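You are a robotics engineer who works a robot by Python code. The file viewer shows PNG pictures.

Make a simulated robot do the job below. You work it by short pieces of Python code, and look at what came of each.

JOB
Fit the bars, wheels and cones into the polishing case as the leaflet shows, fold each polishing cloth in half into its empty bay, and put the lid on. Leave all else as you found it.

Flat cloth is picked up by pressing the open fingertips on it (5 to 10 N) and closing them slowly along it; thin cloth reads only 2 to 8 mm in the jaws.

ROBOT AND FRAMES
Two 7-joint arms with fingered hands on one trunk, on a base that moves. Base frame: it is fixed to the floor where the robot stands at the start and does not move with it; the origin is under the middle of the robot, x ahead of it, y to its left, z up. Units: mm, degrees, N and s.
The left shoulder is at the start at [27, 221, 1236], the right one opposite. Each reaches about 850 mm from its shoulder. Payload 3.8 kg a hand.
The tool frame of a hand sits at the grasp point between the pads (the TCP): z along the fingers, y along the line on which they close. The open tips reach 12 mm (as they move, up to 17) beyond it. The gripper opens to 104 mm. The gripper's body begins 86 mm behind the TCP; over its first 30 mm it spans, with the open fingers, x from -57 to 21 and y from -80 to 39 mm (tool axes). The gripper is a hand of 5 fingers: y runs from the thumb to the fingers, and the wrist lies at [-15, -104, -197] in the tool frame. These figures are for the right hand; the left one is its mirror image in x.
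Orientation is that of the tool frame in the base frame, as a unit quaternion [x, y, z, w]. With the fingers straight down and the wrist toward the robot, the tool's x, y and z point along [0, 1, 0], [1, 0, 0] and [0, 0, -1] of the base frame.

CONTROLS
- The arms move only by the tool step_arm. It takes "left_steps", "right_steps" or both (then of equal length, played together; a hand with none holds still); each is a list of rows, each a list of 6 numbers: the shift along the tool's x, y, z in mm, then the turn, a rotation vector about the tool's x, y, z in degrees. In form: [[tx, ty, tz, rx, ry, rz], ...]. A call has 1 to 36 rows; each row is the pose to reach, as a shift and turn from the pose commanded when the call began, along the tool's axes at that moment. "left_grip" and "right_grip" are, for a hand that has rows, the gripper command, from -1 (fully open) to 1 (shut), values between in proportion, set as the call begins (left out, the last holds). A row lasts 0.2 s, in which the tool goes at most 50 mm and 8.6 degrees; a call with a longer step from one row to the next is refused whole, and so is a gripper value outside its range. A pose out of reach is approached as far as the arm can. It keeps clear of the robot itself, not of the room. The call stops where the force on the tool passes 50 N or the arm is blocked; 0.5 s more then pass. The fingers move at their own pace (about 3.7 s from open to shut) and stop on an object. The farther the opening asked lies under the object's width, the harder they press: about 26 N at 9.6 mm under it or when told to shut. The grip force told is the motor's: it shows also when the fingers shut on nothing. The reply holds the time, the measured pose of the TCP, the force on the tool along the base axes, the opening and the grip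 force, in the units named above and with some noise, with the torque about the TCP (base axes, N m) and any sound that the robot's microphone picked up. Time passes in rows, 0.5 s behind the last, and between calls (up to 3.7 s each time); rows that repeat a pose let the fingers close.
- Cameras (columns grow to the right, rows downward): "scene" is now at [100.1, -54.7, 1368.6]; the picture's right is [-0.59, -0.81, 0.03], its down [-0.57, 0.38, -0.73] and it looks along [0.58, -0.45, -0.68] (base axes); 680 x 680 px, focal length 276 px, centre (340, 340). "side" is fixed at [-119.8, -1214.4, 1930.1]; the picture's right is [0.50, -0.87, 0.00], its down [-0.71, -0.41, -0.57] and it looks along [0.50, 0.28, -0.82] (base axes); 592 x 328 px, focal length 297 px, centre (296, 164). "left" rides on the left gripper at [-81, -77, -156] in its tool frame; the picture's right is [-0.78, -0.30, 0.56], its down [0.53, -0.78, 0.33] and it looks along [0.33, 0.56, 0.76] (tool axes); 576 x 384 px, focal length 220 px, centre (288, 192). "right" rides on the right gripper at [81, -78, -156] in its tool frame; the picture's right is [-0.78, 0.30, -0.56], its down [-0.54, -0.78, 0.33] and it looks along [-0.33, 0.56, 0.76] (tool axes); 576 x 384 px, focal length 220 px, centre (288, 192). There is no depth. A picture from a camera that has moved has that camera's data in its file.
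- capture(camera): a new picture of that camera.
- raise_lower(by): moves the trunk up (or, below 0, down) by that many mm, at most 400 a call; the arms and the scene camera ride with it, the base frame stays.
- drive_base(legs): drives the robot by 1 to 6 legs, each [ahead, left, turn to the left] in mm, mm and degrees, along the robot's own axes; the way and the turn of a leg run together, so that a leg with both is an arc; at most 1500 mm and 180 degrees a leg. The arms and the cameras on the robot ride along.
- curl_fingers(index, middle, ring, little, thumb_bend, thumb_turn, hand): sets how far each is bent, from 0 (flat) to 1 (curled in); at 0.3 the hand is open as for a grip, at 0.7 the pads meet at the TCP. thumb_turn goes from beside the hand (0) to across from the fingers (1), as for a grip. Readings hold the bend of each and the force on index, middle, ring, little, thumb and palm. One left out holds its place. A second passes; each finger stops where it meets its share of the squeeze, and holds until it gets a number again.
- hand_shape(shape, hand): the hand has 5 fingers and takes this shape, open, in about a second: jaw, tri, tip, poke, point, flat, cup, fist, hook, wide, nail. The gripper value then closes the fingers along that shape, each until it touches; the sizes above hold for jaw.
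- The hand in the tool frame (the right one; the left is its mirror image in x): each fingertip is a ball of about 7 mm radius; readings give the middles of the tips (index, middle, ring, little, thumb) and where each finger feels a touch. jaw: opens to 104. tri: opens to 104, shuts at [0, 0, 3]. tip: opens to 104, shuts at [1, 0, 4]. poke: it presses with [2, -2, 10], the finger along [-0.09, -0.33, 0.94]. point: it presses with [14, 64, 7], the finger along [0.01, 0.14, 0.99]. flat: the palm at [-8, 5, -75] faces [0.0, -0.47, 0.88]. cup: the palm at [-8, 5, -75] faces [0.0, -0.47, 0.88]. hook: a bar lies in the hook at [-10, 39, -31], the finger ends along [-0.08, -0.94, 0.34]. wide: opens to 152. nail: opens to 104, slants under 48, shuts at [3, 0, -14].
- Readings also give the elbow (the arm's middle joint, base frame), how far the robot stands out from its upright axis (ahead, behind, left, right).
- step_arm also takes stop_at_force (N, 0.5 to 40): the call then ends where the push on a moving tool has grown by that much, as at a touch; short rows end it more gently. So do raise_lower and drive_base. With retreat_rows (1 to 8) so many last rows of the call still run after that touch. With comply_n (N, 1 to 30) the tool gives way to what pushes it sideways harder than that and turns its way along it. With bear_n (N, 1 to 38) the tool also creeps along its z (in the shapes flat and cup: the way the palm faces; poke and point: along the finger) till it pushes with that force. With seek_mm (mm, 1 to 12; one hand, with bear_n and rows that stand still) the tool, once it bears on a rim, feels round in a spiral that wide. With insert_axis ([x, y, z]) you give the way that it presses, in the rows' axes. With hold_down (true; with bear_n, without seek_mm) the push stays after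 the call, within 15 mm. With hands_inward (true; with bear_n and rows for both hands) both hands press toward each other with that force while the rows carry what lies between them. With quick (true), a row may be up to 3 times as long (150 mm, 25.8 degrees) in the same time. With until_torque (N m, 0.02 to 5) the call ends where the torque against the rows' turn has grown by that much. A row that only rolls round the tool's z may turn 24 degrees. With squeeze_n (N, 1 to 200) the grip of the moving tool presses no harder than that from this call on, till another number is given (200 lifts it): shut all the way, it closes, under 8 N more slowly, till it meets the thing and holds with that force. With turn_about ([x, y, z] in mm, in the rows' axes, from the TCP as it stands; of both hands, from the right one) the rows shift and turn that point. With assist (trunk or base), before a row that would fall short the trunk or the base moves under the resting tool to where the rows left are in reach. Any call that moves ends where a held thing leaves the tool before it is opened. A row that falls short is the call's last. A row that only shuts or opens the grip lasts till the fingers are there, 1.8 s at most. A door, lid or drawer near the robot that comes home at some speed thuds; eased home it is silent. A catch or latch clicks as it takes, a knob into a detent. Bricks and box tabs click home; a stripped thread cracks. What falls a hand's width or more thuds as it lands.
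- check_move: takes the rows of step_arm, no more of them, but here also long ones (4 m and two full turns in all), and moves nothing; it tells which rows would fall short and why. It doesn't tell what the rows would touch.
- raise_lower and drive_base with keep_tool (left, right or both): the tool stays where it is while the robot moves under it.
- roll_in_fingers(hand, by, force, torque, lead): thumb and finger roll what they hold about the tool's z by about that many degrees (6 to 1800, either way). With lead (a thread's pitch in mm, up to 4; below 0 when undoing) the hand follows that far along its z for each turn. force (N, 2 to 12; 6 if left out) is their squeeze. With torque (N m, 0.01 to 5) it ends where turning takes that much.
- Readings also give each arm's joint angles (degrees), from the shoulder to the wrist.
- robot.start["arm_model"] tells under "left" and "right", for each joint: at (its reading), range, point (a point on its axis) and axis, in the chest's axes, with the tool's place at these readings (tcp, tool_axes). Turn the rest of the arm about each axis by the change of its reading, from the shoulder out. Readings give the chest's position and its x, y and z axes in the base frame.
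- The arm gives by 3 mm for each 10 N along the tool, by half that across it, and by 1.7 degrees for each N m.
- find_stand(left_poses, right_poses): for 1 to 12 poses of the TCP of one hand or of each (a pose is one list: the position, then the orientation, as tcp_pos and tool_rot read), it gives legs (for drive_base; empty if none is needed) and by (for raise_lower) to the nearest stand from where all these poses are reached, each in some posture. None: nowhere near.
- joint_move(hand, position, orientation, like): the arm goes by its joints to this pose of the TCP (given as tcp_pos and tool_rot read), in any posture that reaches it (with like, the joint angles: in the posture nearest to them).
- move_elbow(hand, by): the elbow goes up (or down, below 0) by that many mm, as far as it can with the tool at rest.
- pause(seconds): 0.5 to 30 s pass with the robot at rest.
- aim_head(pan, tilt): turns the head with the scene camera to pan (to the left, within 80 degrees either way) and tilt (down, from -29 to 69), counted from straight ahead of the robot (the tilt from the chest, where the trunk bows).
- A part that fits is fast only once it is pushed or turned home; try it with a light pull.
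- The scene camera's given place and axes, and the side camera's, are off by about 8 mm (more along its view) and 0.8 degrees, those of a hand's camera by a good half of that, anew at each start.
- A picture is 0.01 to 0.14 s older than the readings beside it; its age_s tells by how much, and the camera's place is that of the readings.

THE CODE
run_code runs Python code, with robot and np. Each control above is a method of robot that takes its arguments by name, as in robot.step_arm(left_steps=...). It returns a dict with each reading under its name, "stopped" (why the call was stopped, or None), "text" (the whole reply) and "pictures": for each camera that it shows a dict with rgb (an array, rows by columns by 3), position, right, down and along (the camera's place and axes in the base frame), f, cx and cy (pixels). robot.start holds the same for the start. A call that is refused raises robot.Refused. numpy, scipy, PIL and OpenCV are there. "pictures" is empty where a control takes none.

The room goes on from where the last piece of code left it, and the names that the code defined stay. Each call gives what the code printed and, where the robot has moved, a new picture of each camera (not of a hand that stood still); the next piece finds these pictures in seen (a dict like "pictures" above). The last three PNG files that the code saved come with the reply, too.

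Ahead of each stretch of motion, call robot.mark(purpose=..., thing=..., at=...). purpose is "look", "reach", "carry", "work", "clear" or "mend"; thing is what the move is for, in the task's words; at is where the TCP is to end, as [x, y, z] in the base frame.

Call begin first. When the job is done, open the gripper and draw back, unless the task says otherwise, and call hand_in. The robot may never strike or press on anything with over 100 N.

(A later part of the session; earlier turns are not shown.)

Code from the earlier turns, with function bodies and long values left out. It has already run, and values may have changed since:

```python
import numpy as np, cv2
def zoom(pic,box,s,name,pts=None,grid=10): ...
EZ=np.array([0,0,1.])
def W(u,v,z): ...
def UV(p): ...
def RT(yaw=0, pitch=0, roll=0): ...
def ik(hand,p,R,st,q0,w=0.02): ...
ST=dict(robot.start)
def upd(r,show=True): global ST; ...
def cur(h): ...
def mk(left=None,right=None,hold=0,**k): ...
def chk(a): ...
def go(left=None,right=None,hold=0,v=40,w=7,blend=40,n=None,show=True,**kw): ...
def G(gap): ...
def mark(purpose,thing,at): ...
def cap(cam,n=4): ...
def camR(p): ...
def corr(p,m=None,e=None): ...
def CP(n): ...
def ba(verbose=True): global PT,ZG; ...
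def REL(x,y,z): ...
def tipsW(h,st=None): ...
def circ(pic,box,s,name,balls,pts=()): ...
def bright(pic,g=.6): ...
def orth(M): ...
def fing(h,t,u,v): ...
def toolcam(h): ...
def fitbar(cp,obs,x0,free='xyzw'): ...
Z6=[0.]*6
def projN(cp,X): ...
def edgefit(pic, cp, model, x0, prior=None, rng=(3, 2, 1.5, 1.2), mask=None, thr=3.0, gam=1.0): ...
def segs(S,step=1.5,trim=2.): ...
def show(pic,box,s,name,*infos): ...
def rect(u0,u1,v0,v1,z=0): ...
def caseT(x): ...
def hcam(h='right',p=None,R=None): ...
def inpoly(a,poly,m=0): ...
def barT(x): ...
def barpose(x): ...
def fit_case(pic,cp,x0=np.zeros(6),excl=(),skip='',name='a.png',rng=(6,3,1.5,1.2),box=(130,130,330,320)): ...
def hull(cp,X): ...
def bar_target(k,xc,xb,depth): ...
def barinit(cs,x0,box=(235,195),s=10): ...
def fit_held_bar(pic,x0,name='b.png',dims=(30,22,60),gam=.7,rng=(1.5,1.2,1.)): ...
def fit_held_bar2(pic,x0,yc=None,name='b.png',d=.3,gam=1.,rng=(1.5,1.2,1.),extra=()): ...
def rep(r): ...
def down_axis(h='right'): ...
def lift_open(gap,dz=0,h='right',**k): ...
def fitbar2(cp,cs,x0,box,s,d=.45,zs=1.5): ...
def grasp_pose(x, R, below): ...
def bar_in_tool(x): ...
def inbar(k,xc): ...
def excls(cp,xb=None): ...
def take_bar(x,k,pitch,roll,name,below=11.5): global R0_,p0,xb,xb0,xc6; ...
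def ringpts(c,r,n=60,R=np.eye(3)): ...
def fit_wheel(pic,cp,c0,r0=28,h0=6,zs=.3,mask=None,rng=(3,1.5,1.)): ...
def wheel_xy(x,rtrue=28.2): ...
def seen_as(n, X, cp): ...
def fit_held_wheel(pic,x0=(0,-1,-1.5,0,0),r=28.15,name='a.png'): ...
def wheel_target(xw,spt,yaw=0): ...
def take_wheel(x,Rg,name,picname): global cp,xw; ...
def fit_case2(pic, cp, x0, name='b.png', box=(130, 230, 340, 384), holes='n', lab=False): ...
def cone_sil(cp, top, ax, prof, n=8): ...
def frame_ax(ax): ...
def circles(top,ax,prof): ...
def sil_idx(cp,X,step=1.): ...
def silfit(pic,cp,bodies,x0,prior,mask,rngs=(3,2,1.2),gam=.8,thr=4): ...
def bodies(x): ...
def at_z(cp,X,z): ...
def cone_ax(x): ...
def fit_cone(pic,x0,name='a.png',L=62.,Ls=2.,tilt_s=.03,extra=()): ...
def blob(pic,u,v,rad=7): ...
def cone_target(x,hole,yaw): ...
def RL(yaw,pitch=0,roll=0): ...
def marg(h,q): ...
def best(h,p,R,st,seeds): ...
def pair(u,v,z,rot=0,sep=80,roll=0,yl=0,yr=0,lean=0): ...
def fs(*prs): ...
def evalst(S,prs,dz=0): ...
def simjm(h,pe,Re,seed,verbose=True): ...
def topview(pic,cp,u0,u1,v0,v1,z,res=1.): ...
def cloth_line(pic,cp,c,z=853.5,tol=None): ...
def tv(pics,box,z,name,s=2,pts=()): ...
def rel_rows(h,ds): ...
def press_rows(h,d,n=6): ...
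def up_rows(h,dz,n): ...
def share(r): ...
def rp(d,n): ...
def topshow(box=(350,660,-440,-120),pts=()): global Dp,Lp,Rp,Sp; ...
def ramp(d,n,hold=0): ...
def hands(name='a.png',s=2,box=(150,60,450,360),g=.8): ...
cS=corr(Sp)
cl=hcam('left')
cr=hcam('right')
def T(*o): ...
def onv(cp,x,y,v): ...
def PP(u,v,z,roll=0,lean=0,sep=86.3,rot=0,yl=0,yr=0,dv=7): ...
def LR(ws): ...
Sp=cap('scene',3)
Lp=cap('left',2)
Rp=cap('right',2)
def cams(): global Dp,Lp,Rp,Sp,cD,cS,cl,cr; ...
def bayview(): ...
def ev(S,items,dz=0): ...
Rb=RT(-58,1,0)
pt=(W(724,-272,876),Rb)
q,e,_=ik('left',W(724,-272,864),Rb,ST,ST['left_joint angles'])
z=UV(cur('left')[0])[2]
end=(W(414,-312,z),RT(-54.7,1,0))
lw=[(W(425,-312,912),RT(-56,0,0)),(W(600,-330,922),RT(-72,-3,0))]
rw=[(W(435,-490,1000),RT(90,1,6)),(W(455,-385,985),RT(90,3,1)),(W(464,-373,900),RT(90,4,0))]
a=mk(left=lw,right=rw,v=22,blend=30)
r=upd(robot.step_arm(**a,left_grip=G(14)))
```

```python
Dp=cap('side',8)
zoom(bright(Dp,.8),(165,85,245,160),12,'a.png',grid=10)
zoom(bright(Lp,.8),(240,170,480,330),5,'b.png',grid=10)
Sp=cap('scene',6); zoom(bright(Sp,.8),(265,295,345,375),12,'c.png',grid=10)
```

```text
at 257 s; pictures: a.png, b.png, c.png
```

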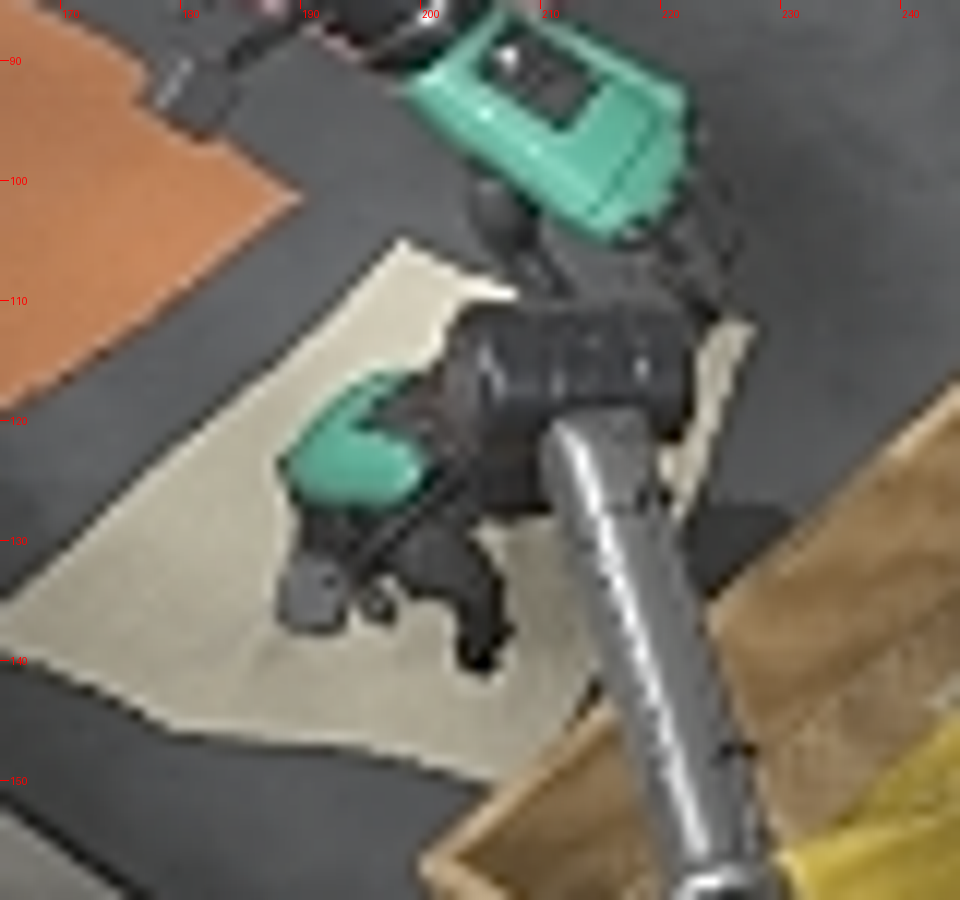

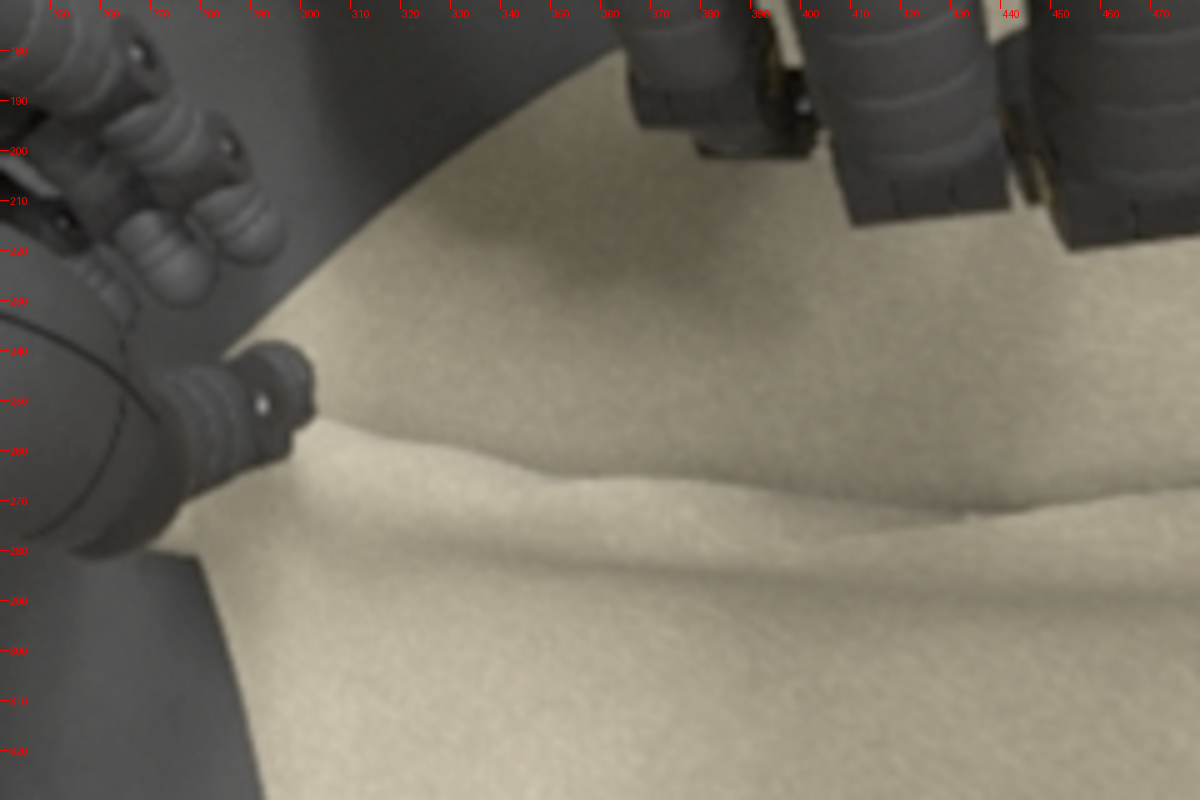

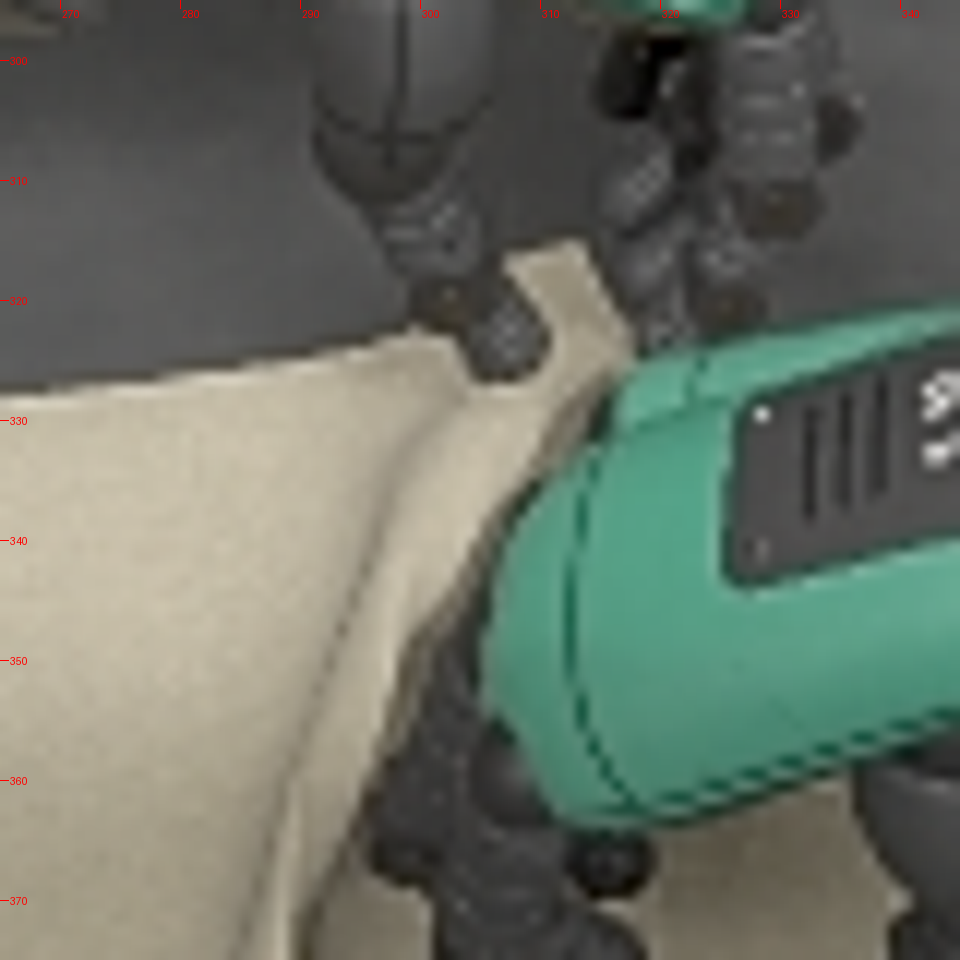

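```python
lw=[(W(606,-344,892),RT(-68,-3,0)),(W(610,-330,870.5),RT(-68,-3,0))]
rw=[(W(464,-373,864),RT(90,4,0))]
r=go(left=lw,right=rw,v=12,blend=10,left_grip=G(4),show=False)
M0={h:(np.array(r[h+'_ft_force']),np.array(r[h+'_moment'])) for h in('left','right')}; rep(r)
r=upd(robot.step_arm(left_steps=[Z6]*4,right_steps=[Z6]*4,bear_n=5)); share(r)
hands('c.png',s=3,box=(200,130,400,330),g=.8)
```

```text
t 258.4 stopped: None
  left uvz [ 610.2 -330.5  870.1] ypr [-68.5  -2.7   0. ] F [0.5 0.1 0.7] gap 4.6 gf 0.0 ff [0.1, 0.0, 0.1, 0.1, 0.0, 0.1] q [ 64  46 -77  88  87 -49 -30]
  right uvz [ 464.4 -372.9  863.9] ypr [90.1  4.2  0.3] F [-0.5 -0.3  0.2] gap 29.2 gf 0.0 ff [0.1, 0.0, 0.0, 0.0, 0.0, 0.0] q [ 42  23 -62  98  70 -64 -40]
t 259.7 stopped: None
  left uvz [ 610.  -330.7  868.2] ypr [-68.5  -2.5   0. ] F [ 1.  -0.1  3.1] gap 5.7 gf 0.1 ff [0.0, 0.0, 0.1, 0.0, 0.0, 0.0] q [ 64  46 -77  88  87 -49 -30]
  right uvz [ 464.7 -372.7  861.8] ypr [90.1  3.9  0.2] F [-0.7 -0.8  3.8] gap 29.4 gf 0.0 ff [0.0, 0.1, 0.0, 0.0, 0.0, 0.0] q [ 42  23 -62  98  70 -64 -40]
left F tool [ 0.   0.4 -4.1] M tool [-0.0, -0.02, 0.0] centre of pressure y 1 [[-5.8, 8.5, 4.1], [11.5, 8.6, 3.8], [28.0, 9.2, -0.2], [43.0, 12.3, -11.6], [0.6, -10.1, 2.3]]
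right F tool [-0.  -0.5 -4.8] M tool [0.13, 0.04, -0.02] centre of pressure y -28 [[6.6, 20.6, 3.5], [-10.6, 21.2, 4.2], [-27.9, 21.5, 0.2], [-43.9, 23.6, -11.8], [0.4, -21.9, 2.8]]
at 260 s; pictures: scene, right, left, side, c.png
```

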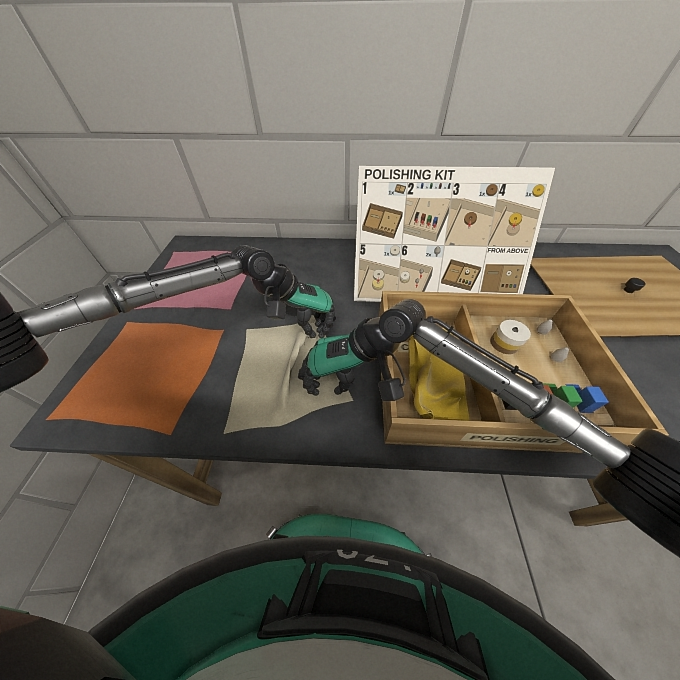

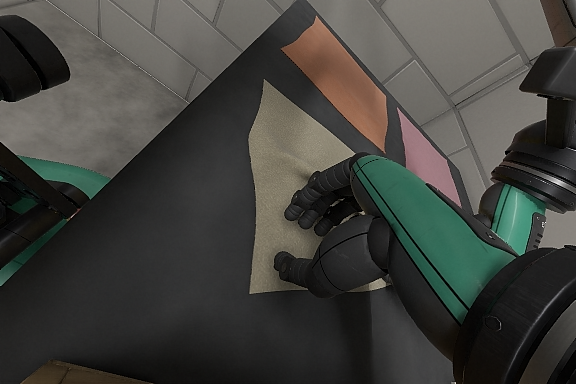

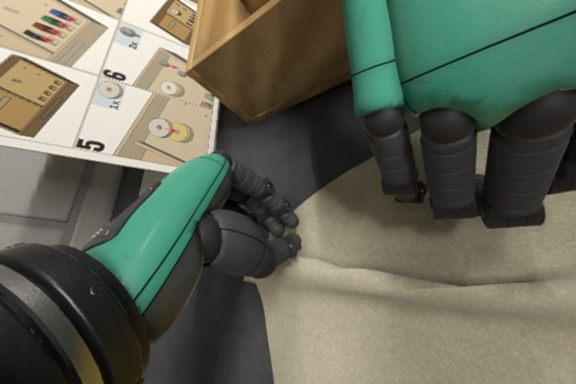

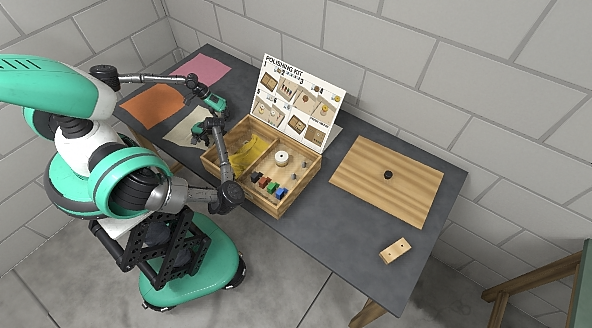

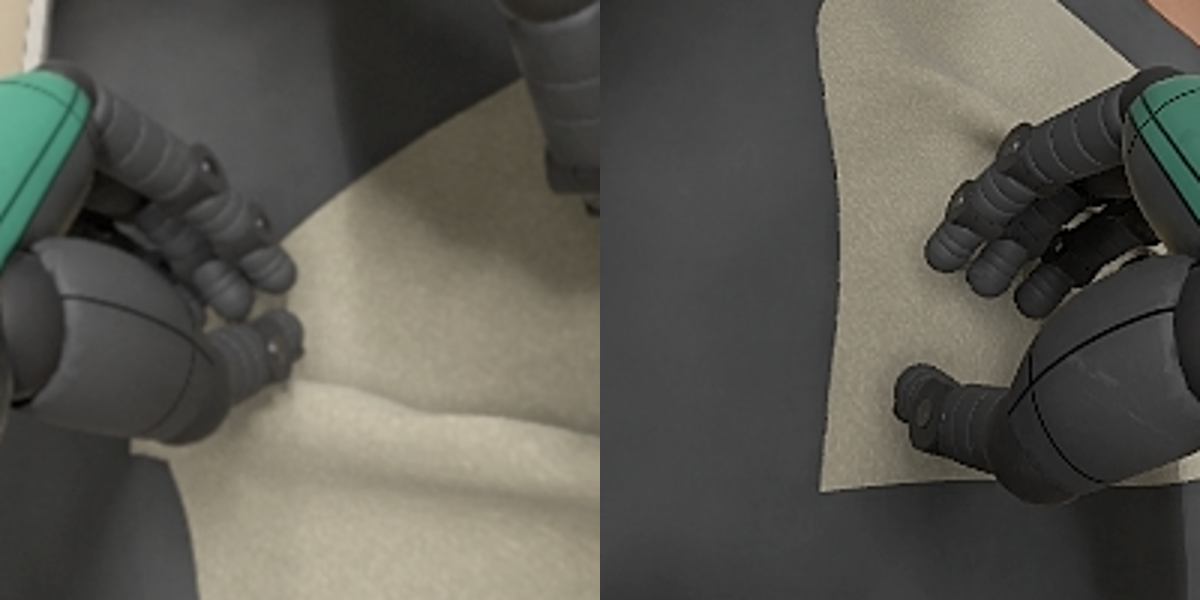

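```python
zl=UV(cur('left')[0])[2]; zr=UV(cur('right')[0])[2]
lw=[(W(594,-374,zl),RT(-79.5,-2.7,0)),(W(573,-415,zl),RT(-90,-2.7,0))]
rw=[(W(440,-388,zr),RT(90,4,0)),(W(413,-398,zr),RT(90,4,0))]
a=mk(left=lw,right=rw,v=11,blend=30); chk(a)
mark('mend','beige polishing cloth',lw[-1][0])
r=upd(robot.step_arm(**a,bear_n=4.5))
cams(); tv([(bright(Sp,.8),cS),(bright(Lp,.8),cl),(bright(Rp,.8),cr)],(340,700,-480,-140),853.5,'a.png',s=1.6)
```

```text
11 rows: every row is in reach
left fingertips at the last pose, as now bent (base frame): [[514.0, -486.0, 862.0], [531.0, -488.0, 862.0], [548.0, -491.0, 866.0], [562.0, -496.0, 877.0], [522.0, -468.0, 865.0]]
right fingertips at the last pose, as now bent (base frame): [[360.0, -421.0, 857.0], [377.0, -423.0, 857.0], [394.0, -426.0, 861.0], [409.0, -425.0, 873.0], [361.0, -465.0, 855.0]]
t 262.3 stopped: None
  left uvz [ 574.5 -412.5  868.3] ypr [-89.8  -3.1  -0.2] F [2.1 3.3 6.4] gap 3.5 gf 0.0 ff [0.1, 0.1, 0.0, 0.0, 0.0, 0.0] q [ 64  34 -78  84  90 -57 -45]
  right uvz [ 414.6 -396.4  862.2] ypr [90.1  4.3  0.3] F [4.1 1.8 6.3] gap 29.2 gf 0.2 ff [0.0, 0.1, 0.0, 0.1, 0.0, 0.0] q [ 37  32 -61 110  68 -63 -36]
at 262 s; pictures: scene, right, left, side, a.png
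```

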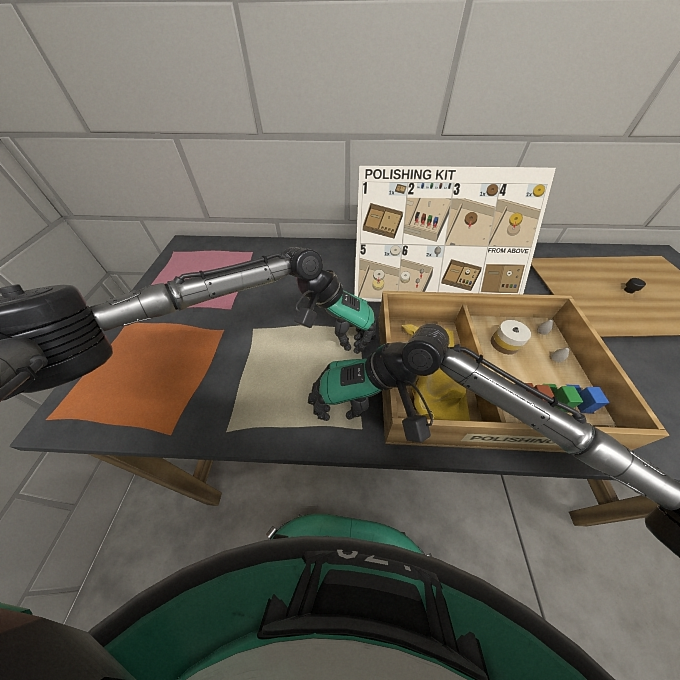

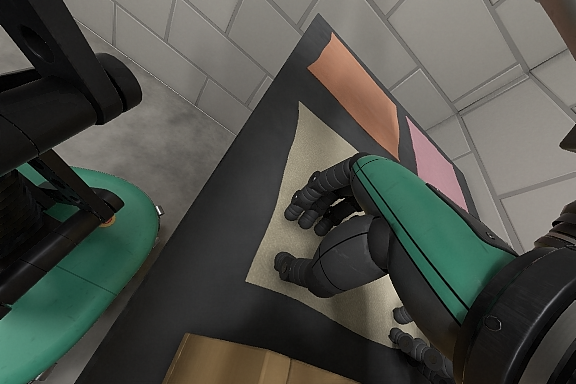

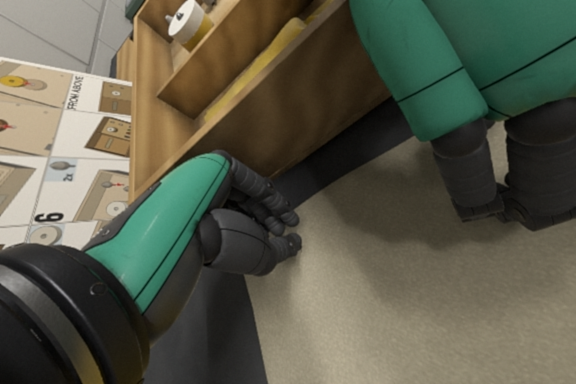

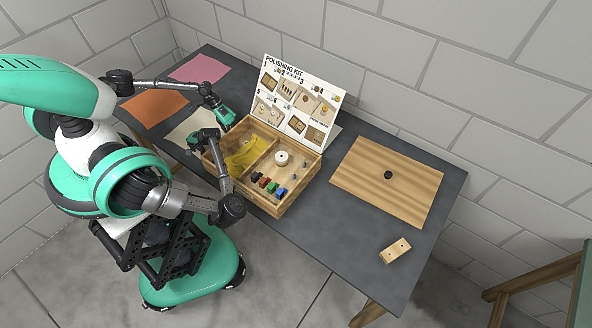

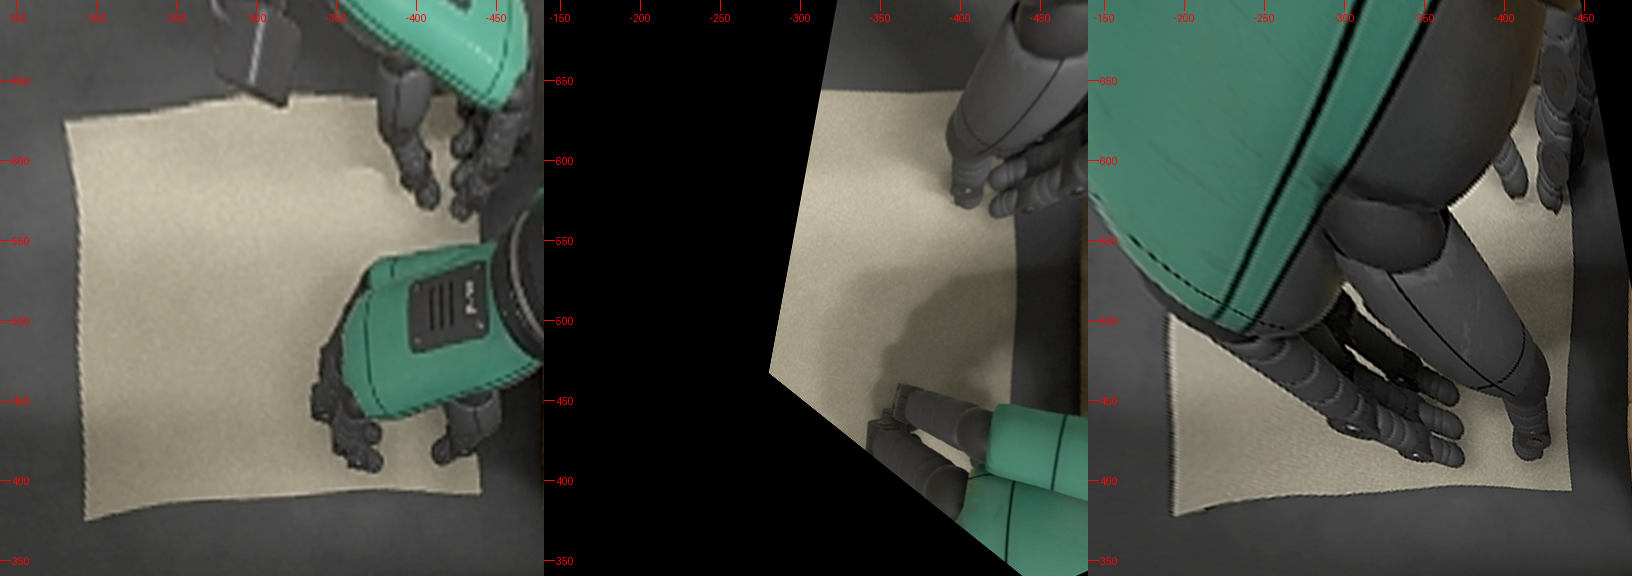

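```python
RL=RT(-90+2.5,.7,0); RR=RT(90+2.5,.4,0)
lw=[(W(575,-410,892),RT(-90,-2,0)),(W(603,-305,892),RL),(W(603,-305,870),RL)]
rw=[(W(415,-395,886),RT(90,3,0)),(W(429,-318,886),RR),(W(429,-318,863.5),RR)]
mark('reach','beige polishing cloth',rw[-1][0])
r=go(left=lw,right=rw,v=16,blend=14,left_grip=G(52),right_grip=G(52))
M0={h:(np.array(r[h+'_ft_force']),np.array(r[h+'_moment'])) for h in('left','right')}
r=upd(robot.step_arm(left_steps=[Z6]*4,right_steps=[Z6]*4,bear_n=9)); share(r)
cams(); tv([(bright(Sp,.8),cS),(bright(Lp,.8),cl),(bright(Rp,.8),cr)],(340,700,-480,-140),853.5,'a.png',s=1.6)
```

```text
t 265.2 stopped: None
  left uvz [ 602.  -306.4  868.2] ypr [-87.5   0.6   0.1] F [0.6 0.2 1. ] gap 52.1 gf 0.1 ff [0.0, 0.0, 0.0, 0.0, 0.0, 0.0] q [ 60  46 -71  81 102 -59 -62]
  right uvz [ 427.7 -319.6  860. ] ypr [92.1  0.5 -0.1] F [-0.2 -0.2  0.2] gap 52.4 gf 0.0 ff [0.0, 0.1, 0.0, 0.0, 0.0, 0.0] q [ 43  16 -67  98  62 -67 -32]
t 266.7 stopped: None
  left uvz [ 601.5 -307.8  867.3] ypr [-87.5   0.6  -0.3] F [-0.3  1.2  7.8] gap 52.4 gf 0.0 ff [0.1, 0.0, 0.0, 0.0, 0.1, 0.0] q [ 60  46 -71  81 101 -59 -62]
  right uvz [ 427.1 -319.   859.3] ypr [92.1  0.2 -0.2] F [-0.3 -0.8  8.3] gap 52.4 gf 0.1 ff [0.0, 0.0, 0.0, 0.1, 0.0, 0.1] q [ 43  15 -67  98  62 -67 -32]
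left F tool [-1.6 -1.5 -9.6] M tool [0.04, 0.07, -0.07] centre of pressure y -4 [[-5.3, 33.2, 3.8], [10.7, 31.6, 3.7], [26.5, 34.1, -0.4], [43.1, 36.3, -12.1], [-0.5, -34.9, 3.1]]
right F tool [ 0.1 -0.7 -8.5] M tool [0.31, -0.0, 0.02] centre of pressure y -37 [[5.9, 33.1, 4.2], [-11.1, 32.9, 3.6], [-28.7, 34.2, -0.1], [-43.3, 35.6, -12.1], [-0.3, -33.8, 3.0]]
at 267 s; pictures: scene, right, left, side, a.png
```

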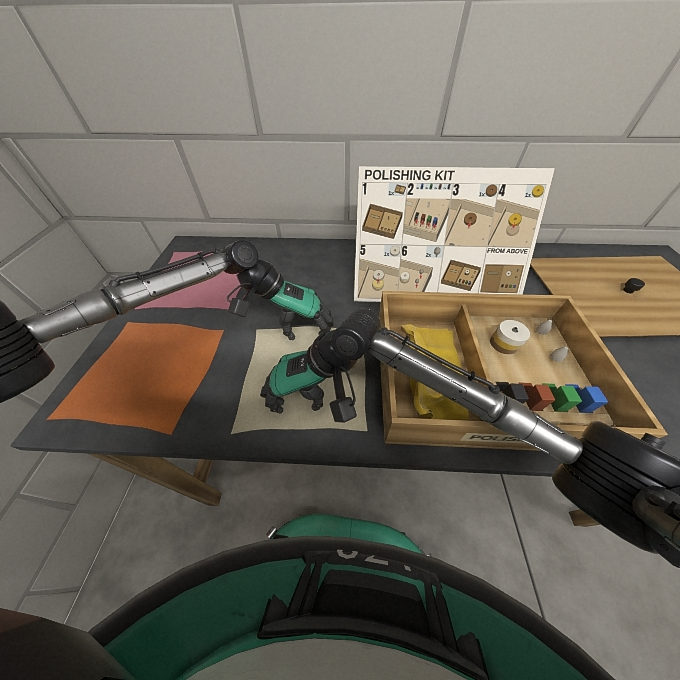

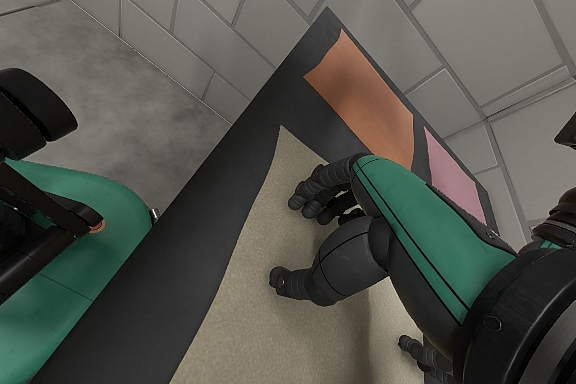

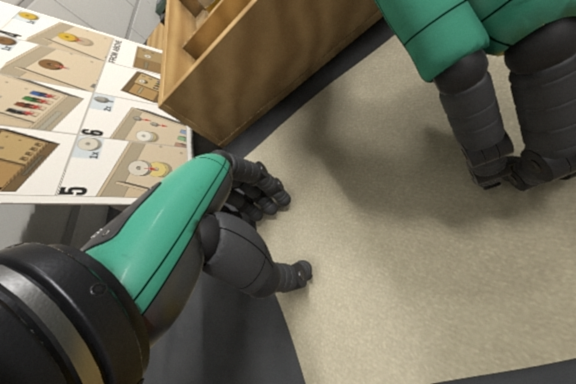

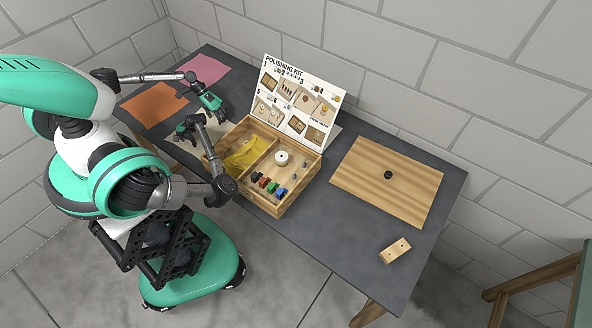

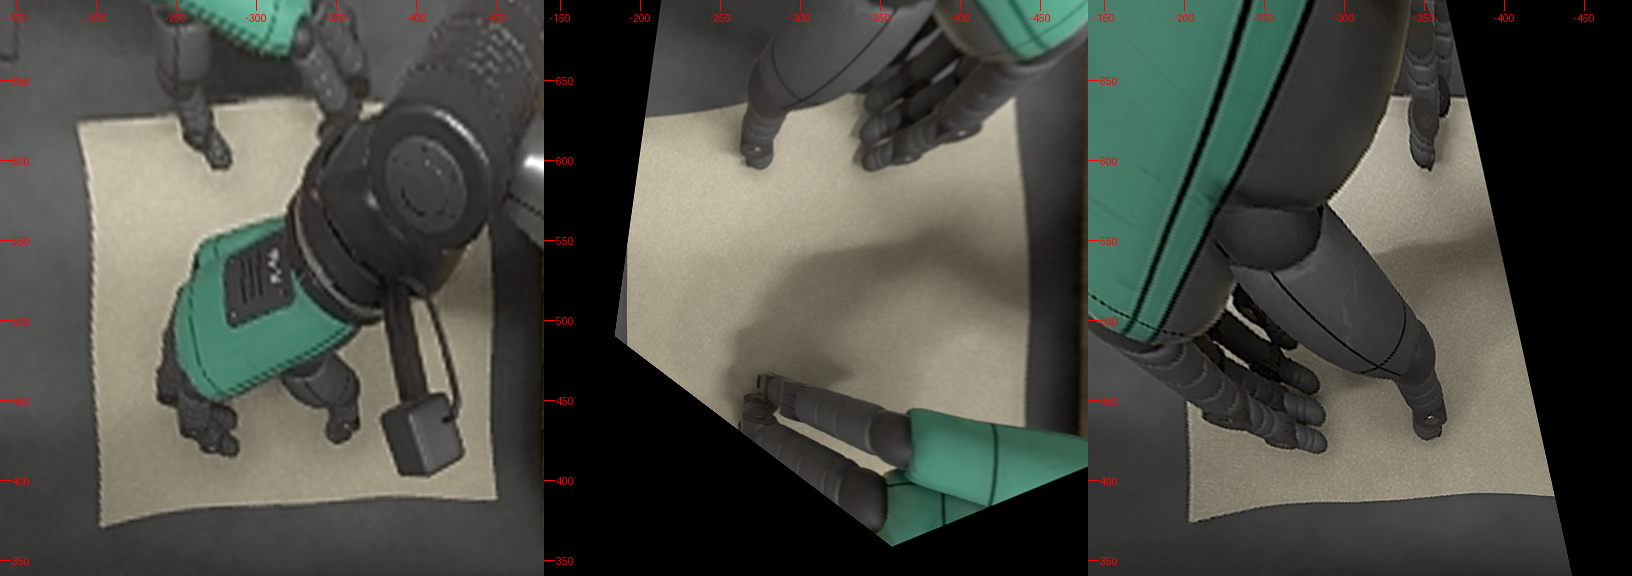

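```python
mark('work','beige polishing cloth',cur('right')[0])
r=upd(robot.step_arm(left_steps=[Z6]*2,right_steps=ramp(-.8,1,1),bear_n=9)); share(r)
```

```text
t 267.6 stopped: None
  left uvz [ 601.6 -307.4  867.5] ypr [-87.3   0.7  -0. ] F [-1.   2.2 10.4] gap 52.1 gf 0.0 ff [0.0, 0.1, 0.0, 0.0, 0.0, 0.1] q [ 60  46 -71  80 102 -59 -62]
  right uvz [ 427.2 -319.1  859.1] ypr [92.1 -0.3  0. ] F [ 0.7 -1.4  7.9] gap 52.4 gf 0.0 ff [0.0, 0.1, 0.1, 0.1, 0.1, 0.1] q [ 43  15 -67  98  61 -67 -31]
left F tool [-1.4 -2.  -9.4] M tool [-0.02, 0.07, -0.07] centre of pressure y 2 [[-5.3, 33.2, 3.8], [11.4, 32.8, 4.2], [26.5, 34.1, -0.4], [43.1, 36.3, -12.1], [-0.7, -33.3, 3.8]]
right F tool [-0.8 -1.3 -7.7] M tool [0.04, 0.02, -0.02] centre of pressure y -5 [[5.9, 33.1, 4.2], [-11.1, 32.9, 3.6], [-28.7, 34.2, -0.1], [-43.3, 35.6, -12.1], [-0.3, -33.8, 3.0]]
at 268 s; pictures: scene, side
```

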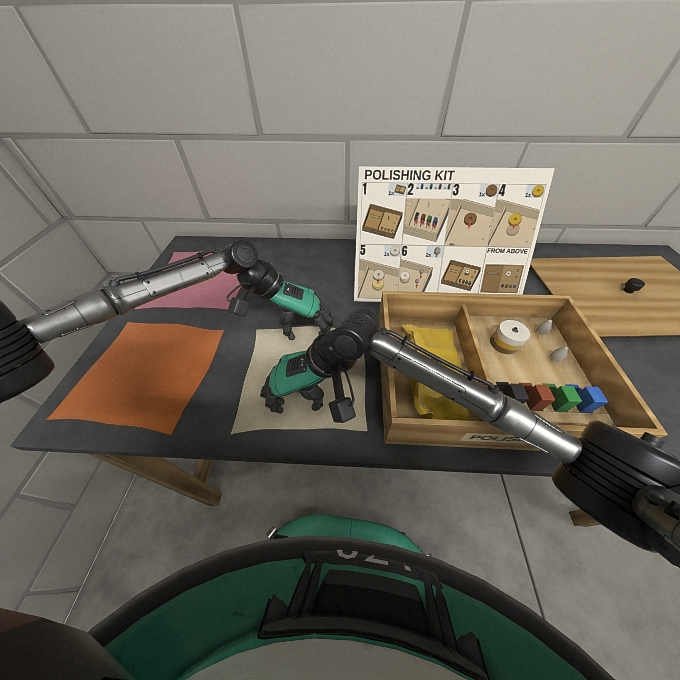

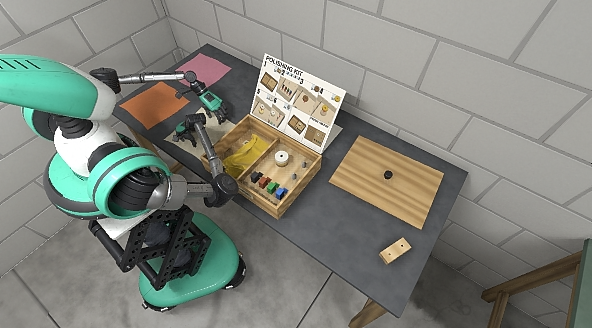

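```python
r=upd(robot.step_arm(left_steps=ramp(1.2,6,4),right_steps=ramp(1.2,6,4),bear_n=9,left_grip=1,right_grip=1,squeeze_n=25)); share(r)
hands('c.png',s=4,box=(215,160,375,300),g=.8)
cams(); tv([(bright(Sp,.8),cS),(bright(Lp,.8),cl),(bright(Rp,.8),cr)],(340,700,-480,-140),853.5,'a.png',s=1.6)
```

```text
t 270.1 stopped: None
  left uvz [ 601.  -306.9  865. ] ypr [-87.3   1.7   0.1] F [0.2 0.2 8.2] gap 17.6 gf 25.4 ff [0.0, 0.0, 0.0, 0.1, 0.1, 0.1] q [ 59  46 -70  80 102 -59 -63]
  right uvz [ 427.4 -318.2  857.2] ypr [92.1  0.9 -0.2] F [ 0.2 -0.6  7.1] gap 12.7 gf 24.7 ff [0.0, 0.2, 0.0, 0.0, 0.1, 0.1] q [ 42  16 -67  98  62 -66 -32]
left F tool [-0.7 -0.6 -2.8] M tool [0.02, 0.04, -0.01] centre of pressure y -8 [[-4.8, -1.7, 1.7], [11.7, 19.9, 1.3], [27.0, 12.2, -0.8], [41.9, 13.3, -11.6], [0.7, -6.9, -1.9]]
right F tool [ 0.2  1.4 -4.5] M tool [-0.05, -0.05, -0.01] centre of pressure y 12 [[6.1, 9.0, 1.0], [-11.1, 2.7, 1.3], [-28.2, 7.1, 0.9], [-42.6, 9.6, -12.3], [2.8, -5.4, -2.1]]
at 271 s; pictures: scene, right, left, side, c.png, a.png
```

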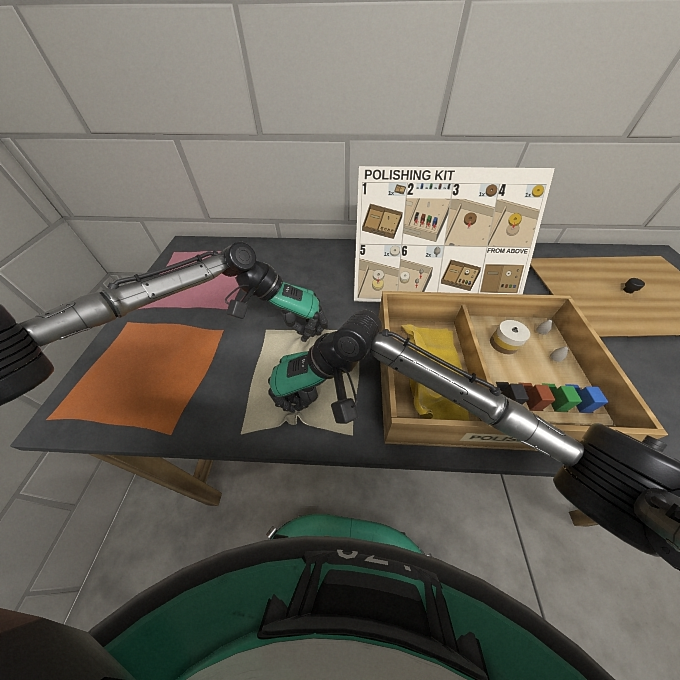

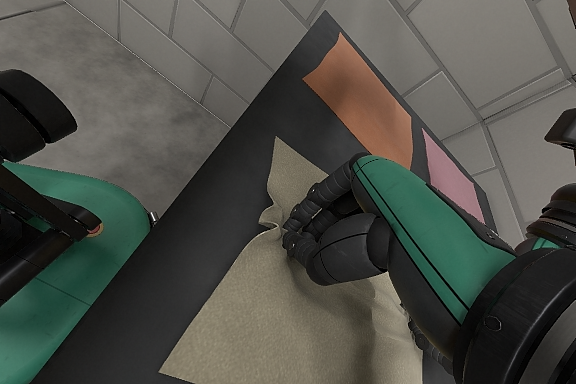

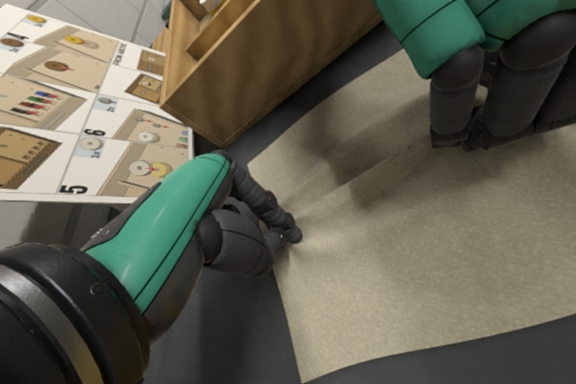

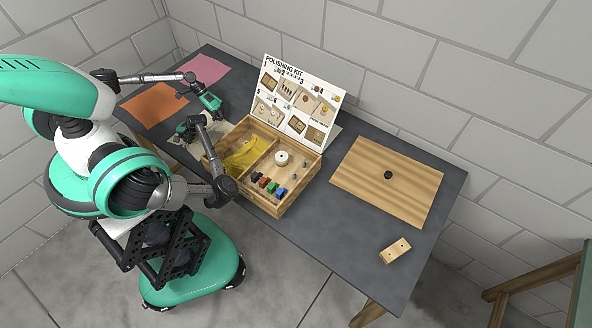

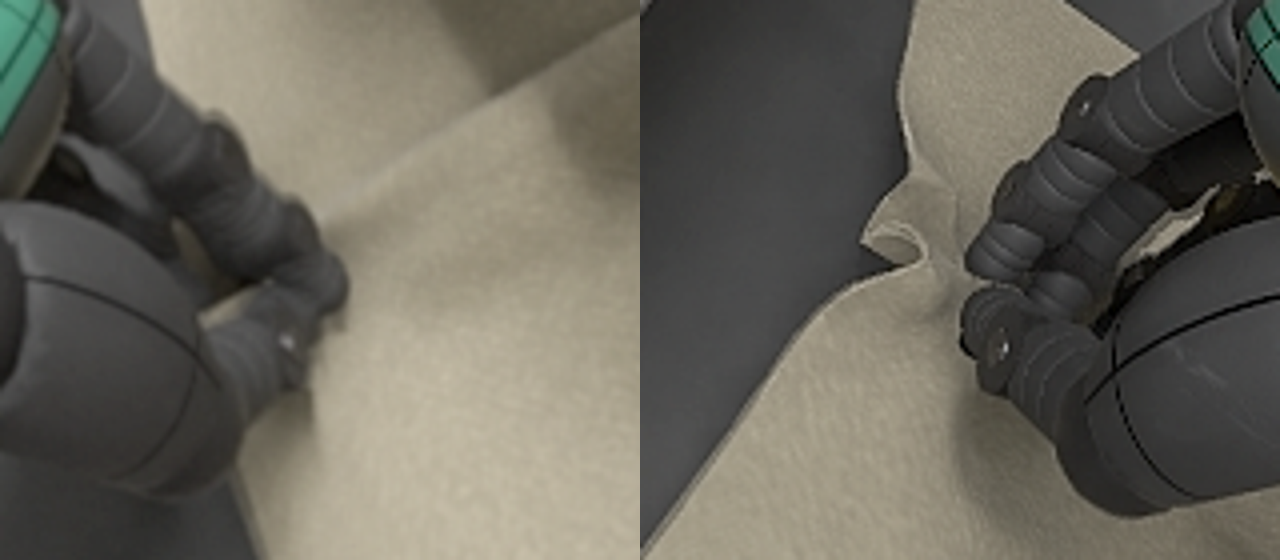

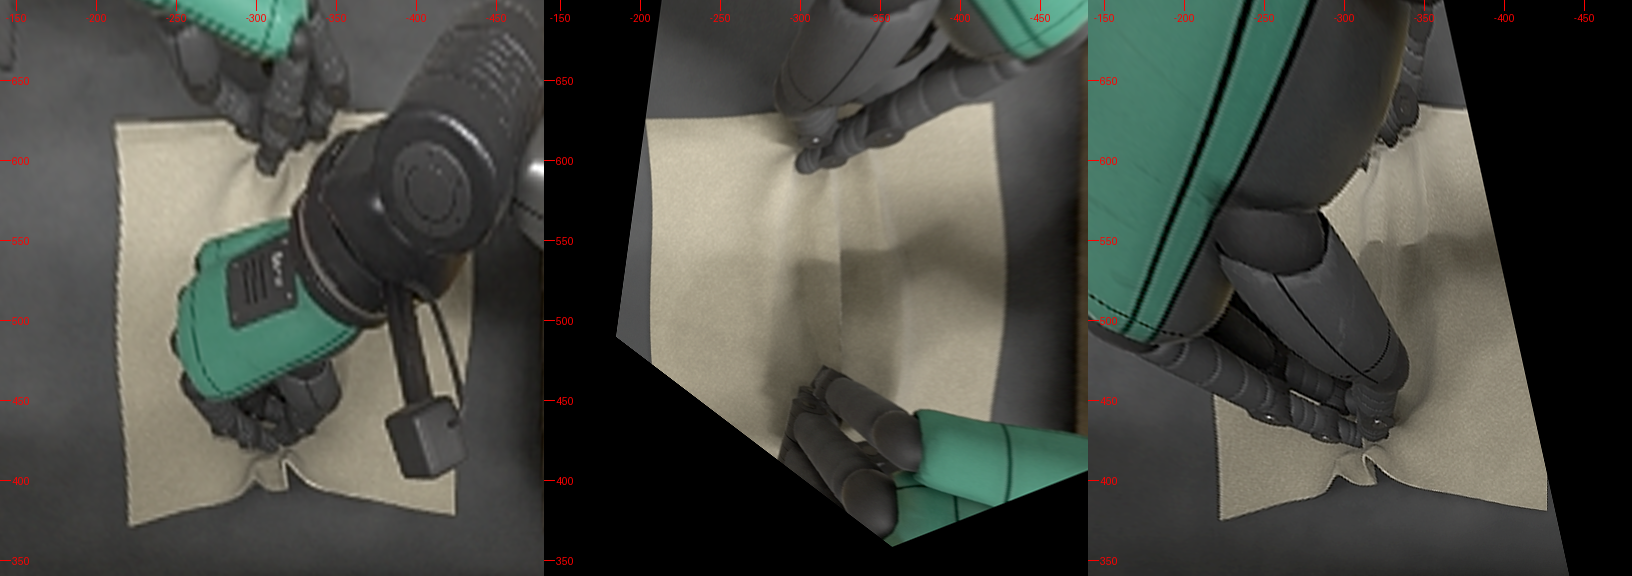

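```python
mark('carry','beige polishing cloth',cur('right')[0]+28*EZ)
r=go(left=[(cur('left')[0]+28*EZ,cur('left')[1])],right=[(cur('right')[0]+28*EZ,cur('right')[1])],v=8)
print(r['left_fingertips'],r['right_fingertips'])
hands('c.png',s=4,box=(215,160,375,320),g=.8)
Sp=cap('scene',3); zoom(bright(Sp,.8),(230,290,380,450),6,'b.png',grid=0)
```

```text
t 272.8 stopped: stopped in row 6 (left hand): the held thing left the tool; the commanded pose is now the measured one
  left uvz [ 601.8 -306.6  890.6] ypr [-87.4   1.8   0.2] F [0.4 0.2 0.6] gap 0.0 gf 9.6 ff [0.0, 0.1, 0.0, 0.1, 0.1, 0.1] q [ 61  47 -69  83 103 -61 -60]
  right uvz [ 428.  -319.1  882.5] ypr [92.1  0.7 -0.4] F [-0.3  0.4  0.3] gap 0.0 gf 24.8 ff [0.1, 0.0, 0.0, 0.0, 0.0, 0.0] q [ 44  16 -66 100  63 -69 -30]
[[-6.0, -0.6, 2.9], [11.8, 7.7, 6.3], [27.4, 0.1, 0.8], [42.0, 0.8, -11.8], [2.7, 0.3, 2.0]] [[4.1, 7.0, 3.1], [-12.1, -3.4, 2.3], [-27.9, -0.3, -0.2], [-41.9, 1.6, -13.0], [1.4, -3.0, 0.5]]
at 273 s; pictures: scene, right, left, side, c.png, b.png
```

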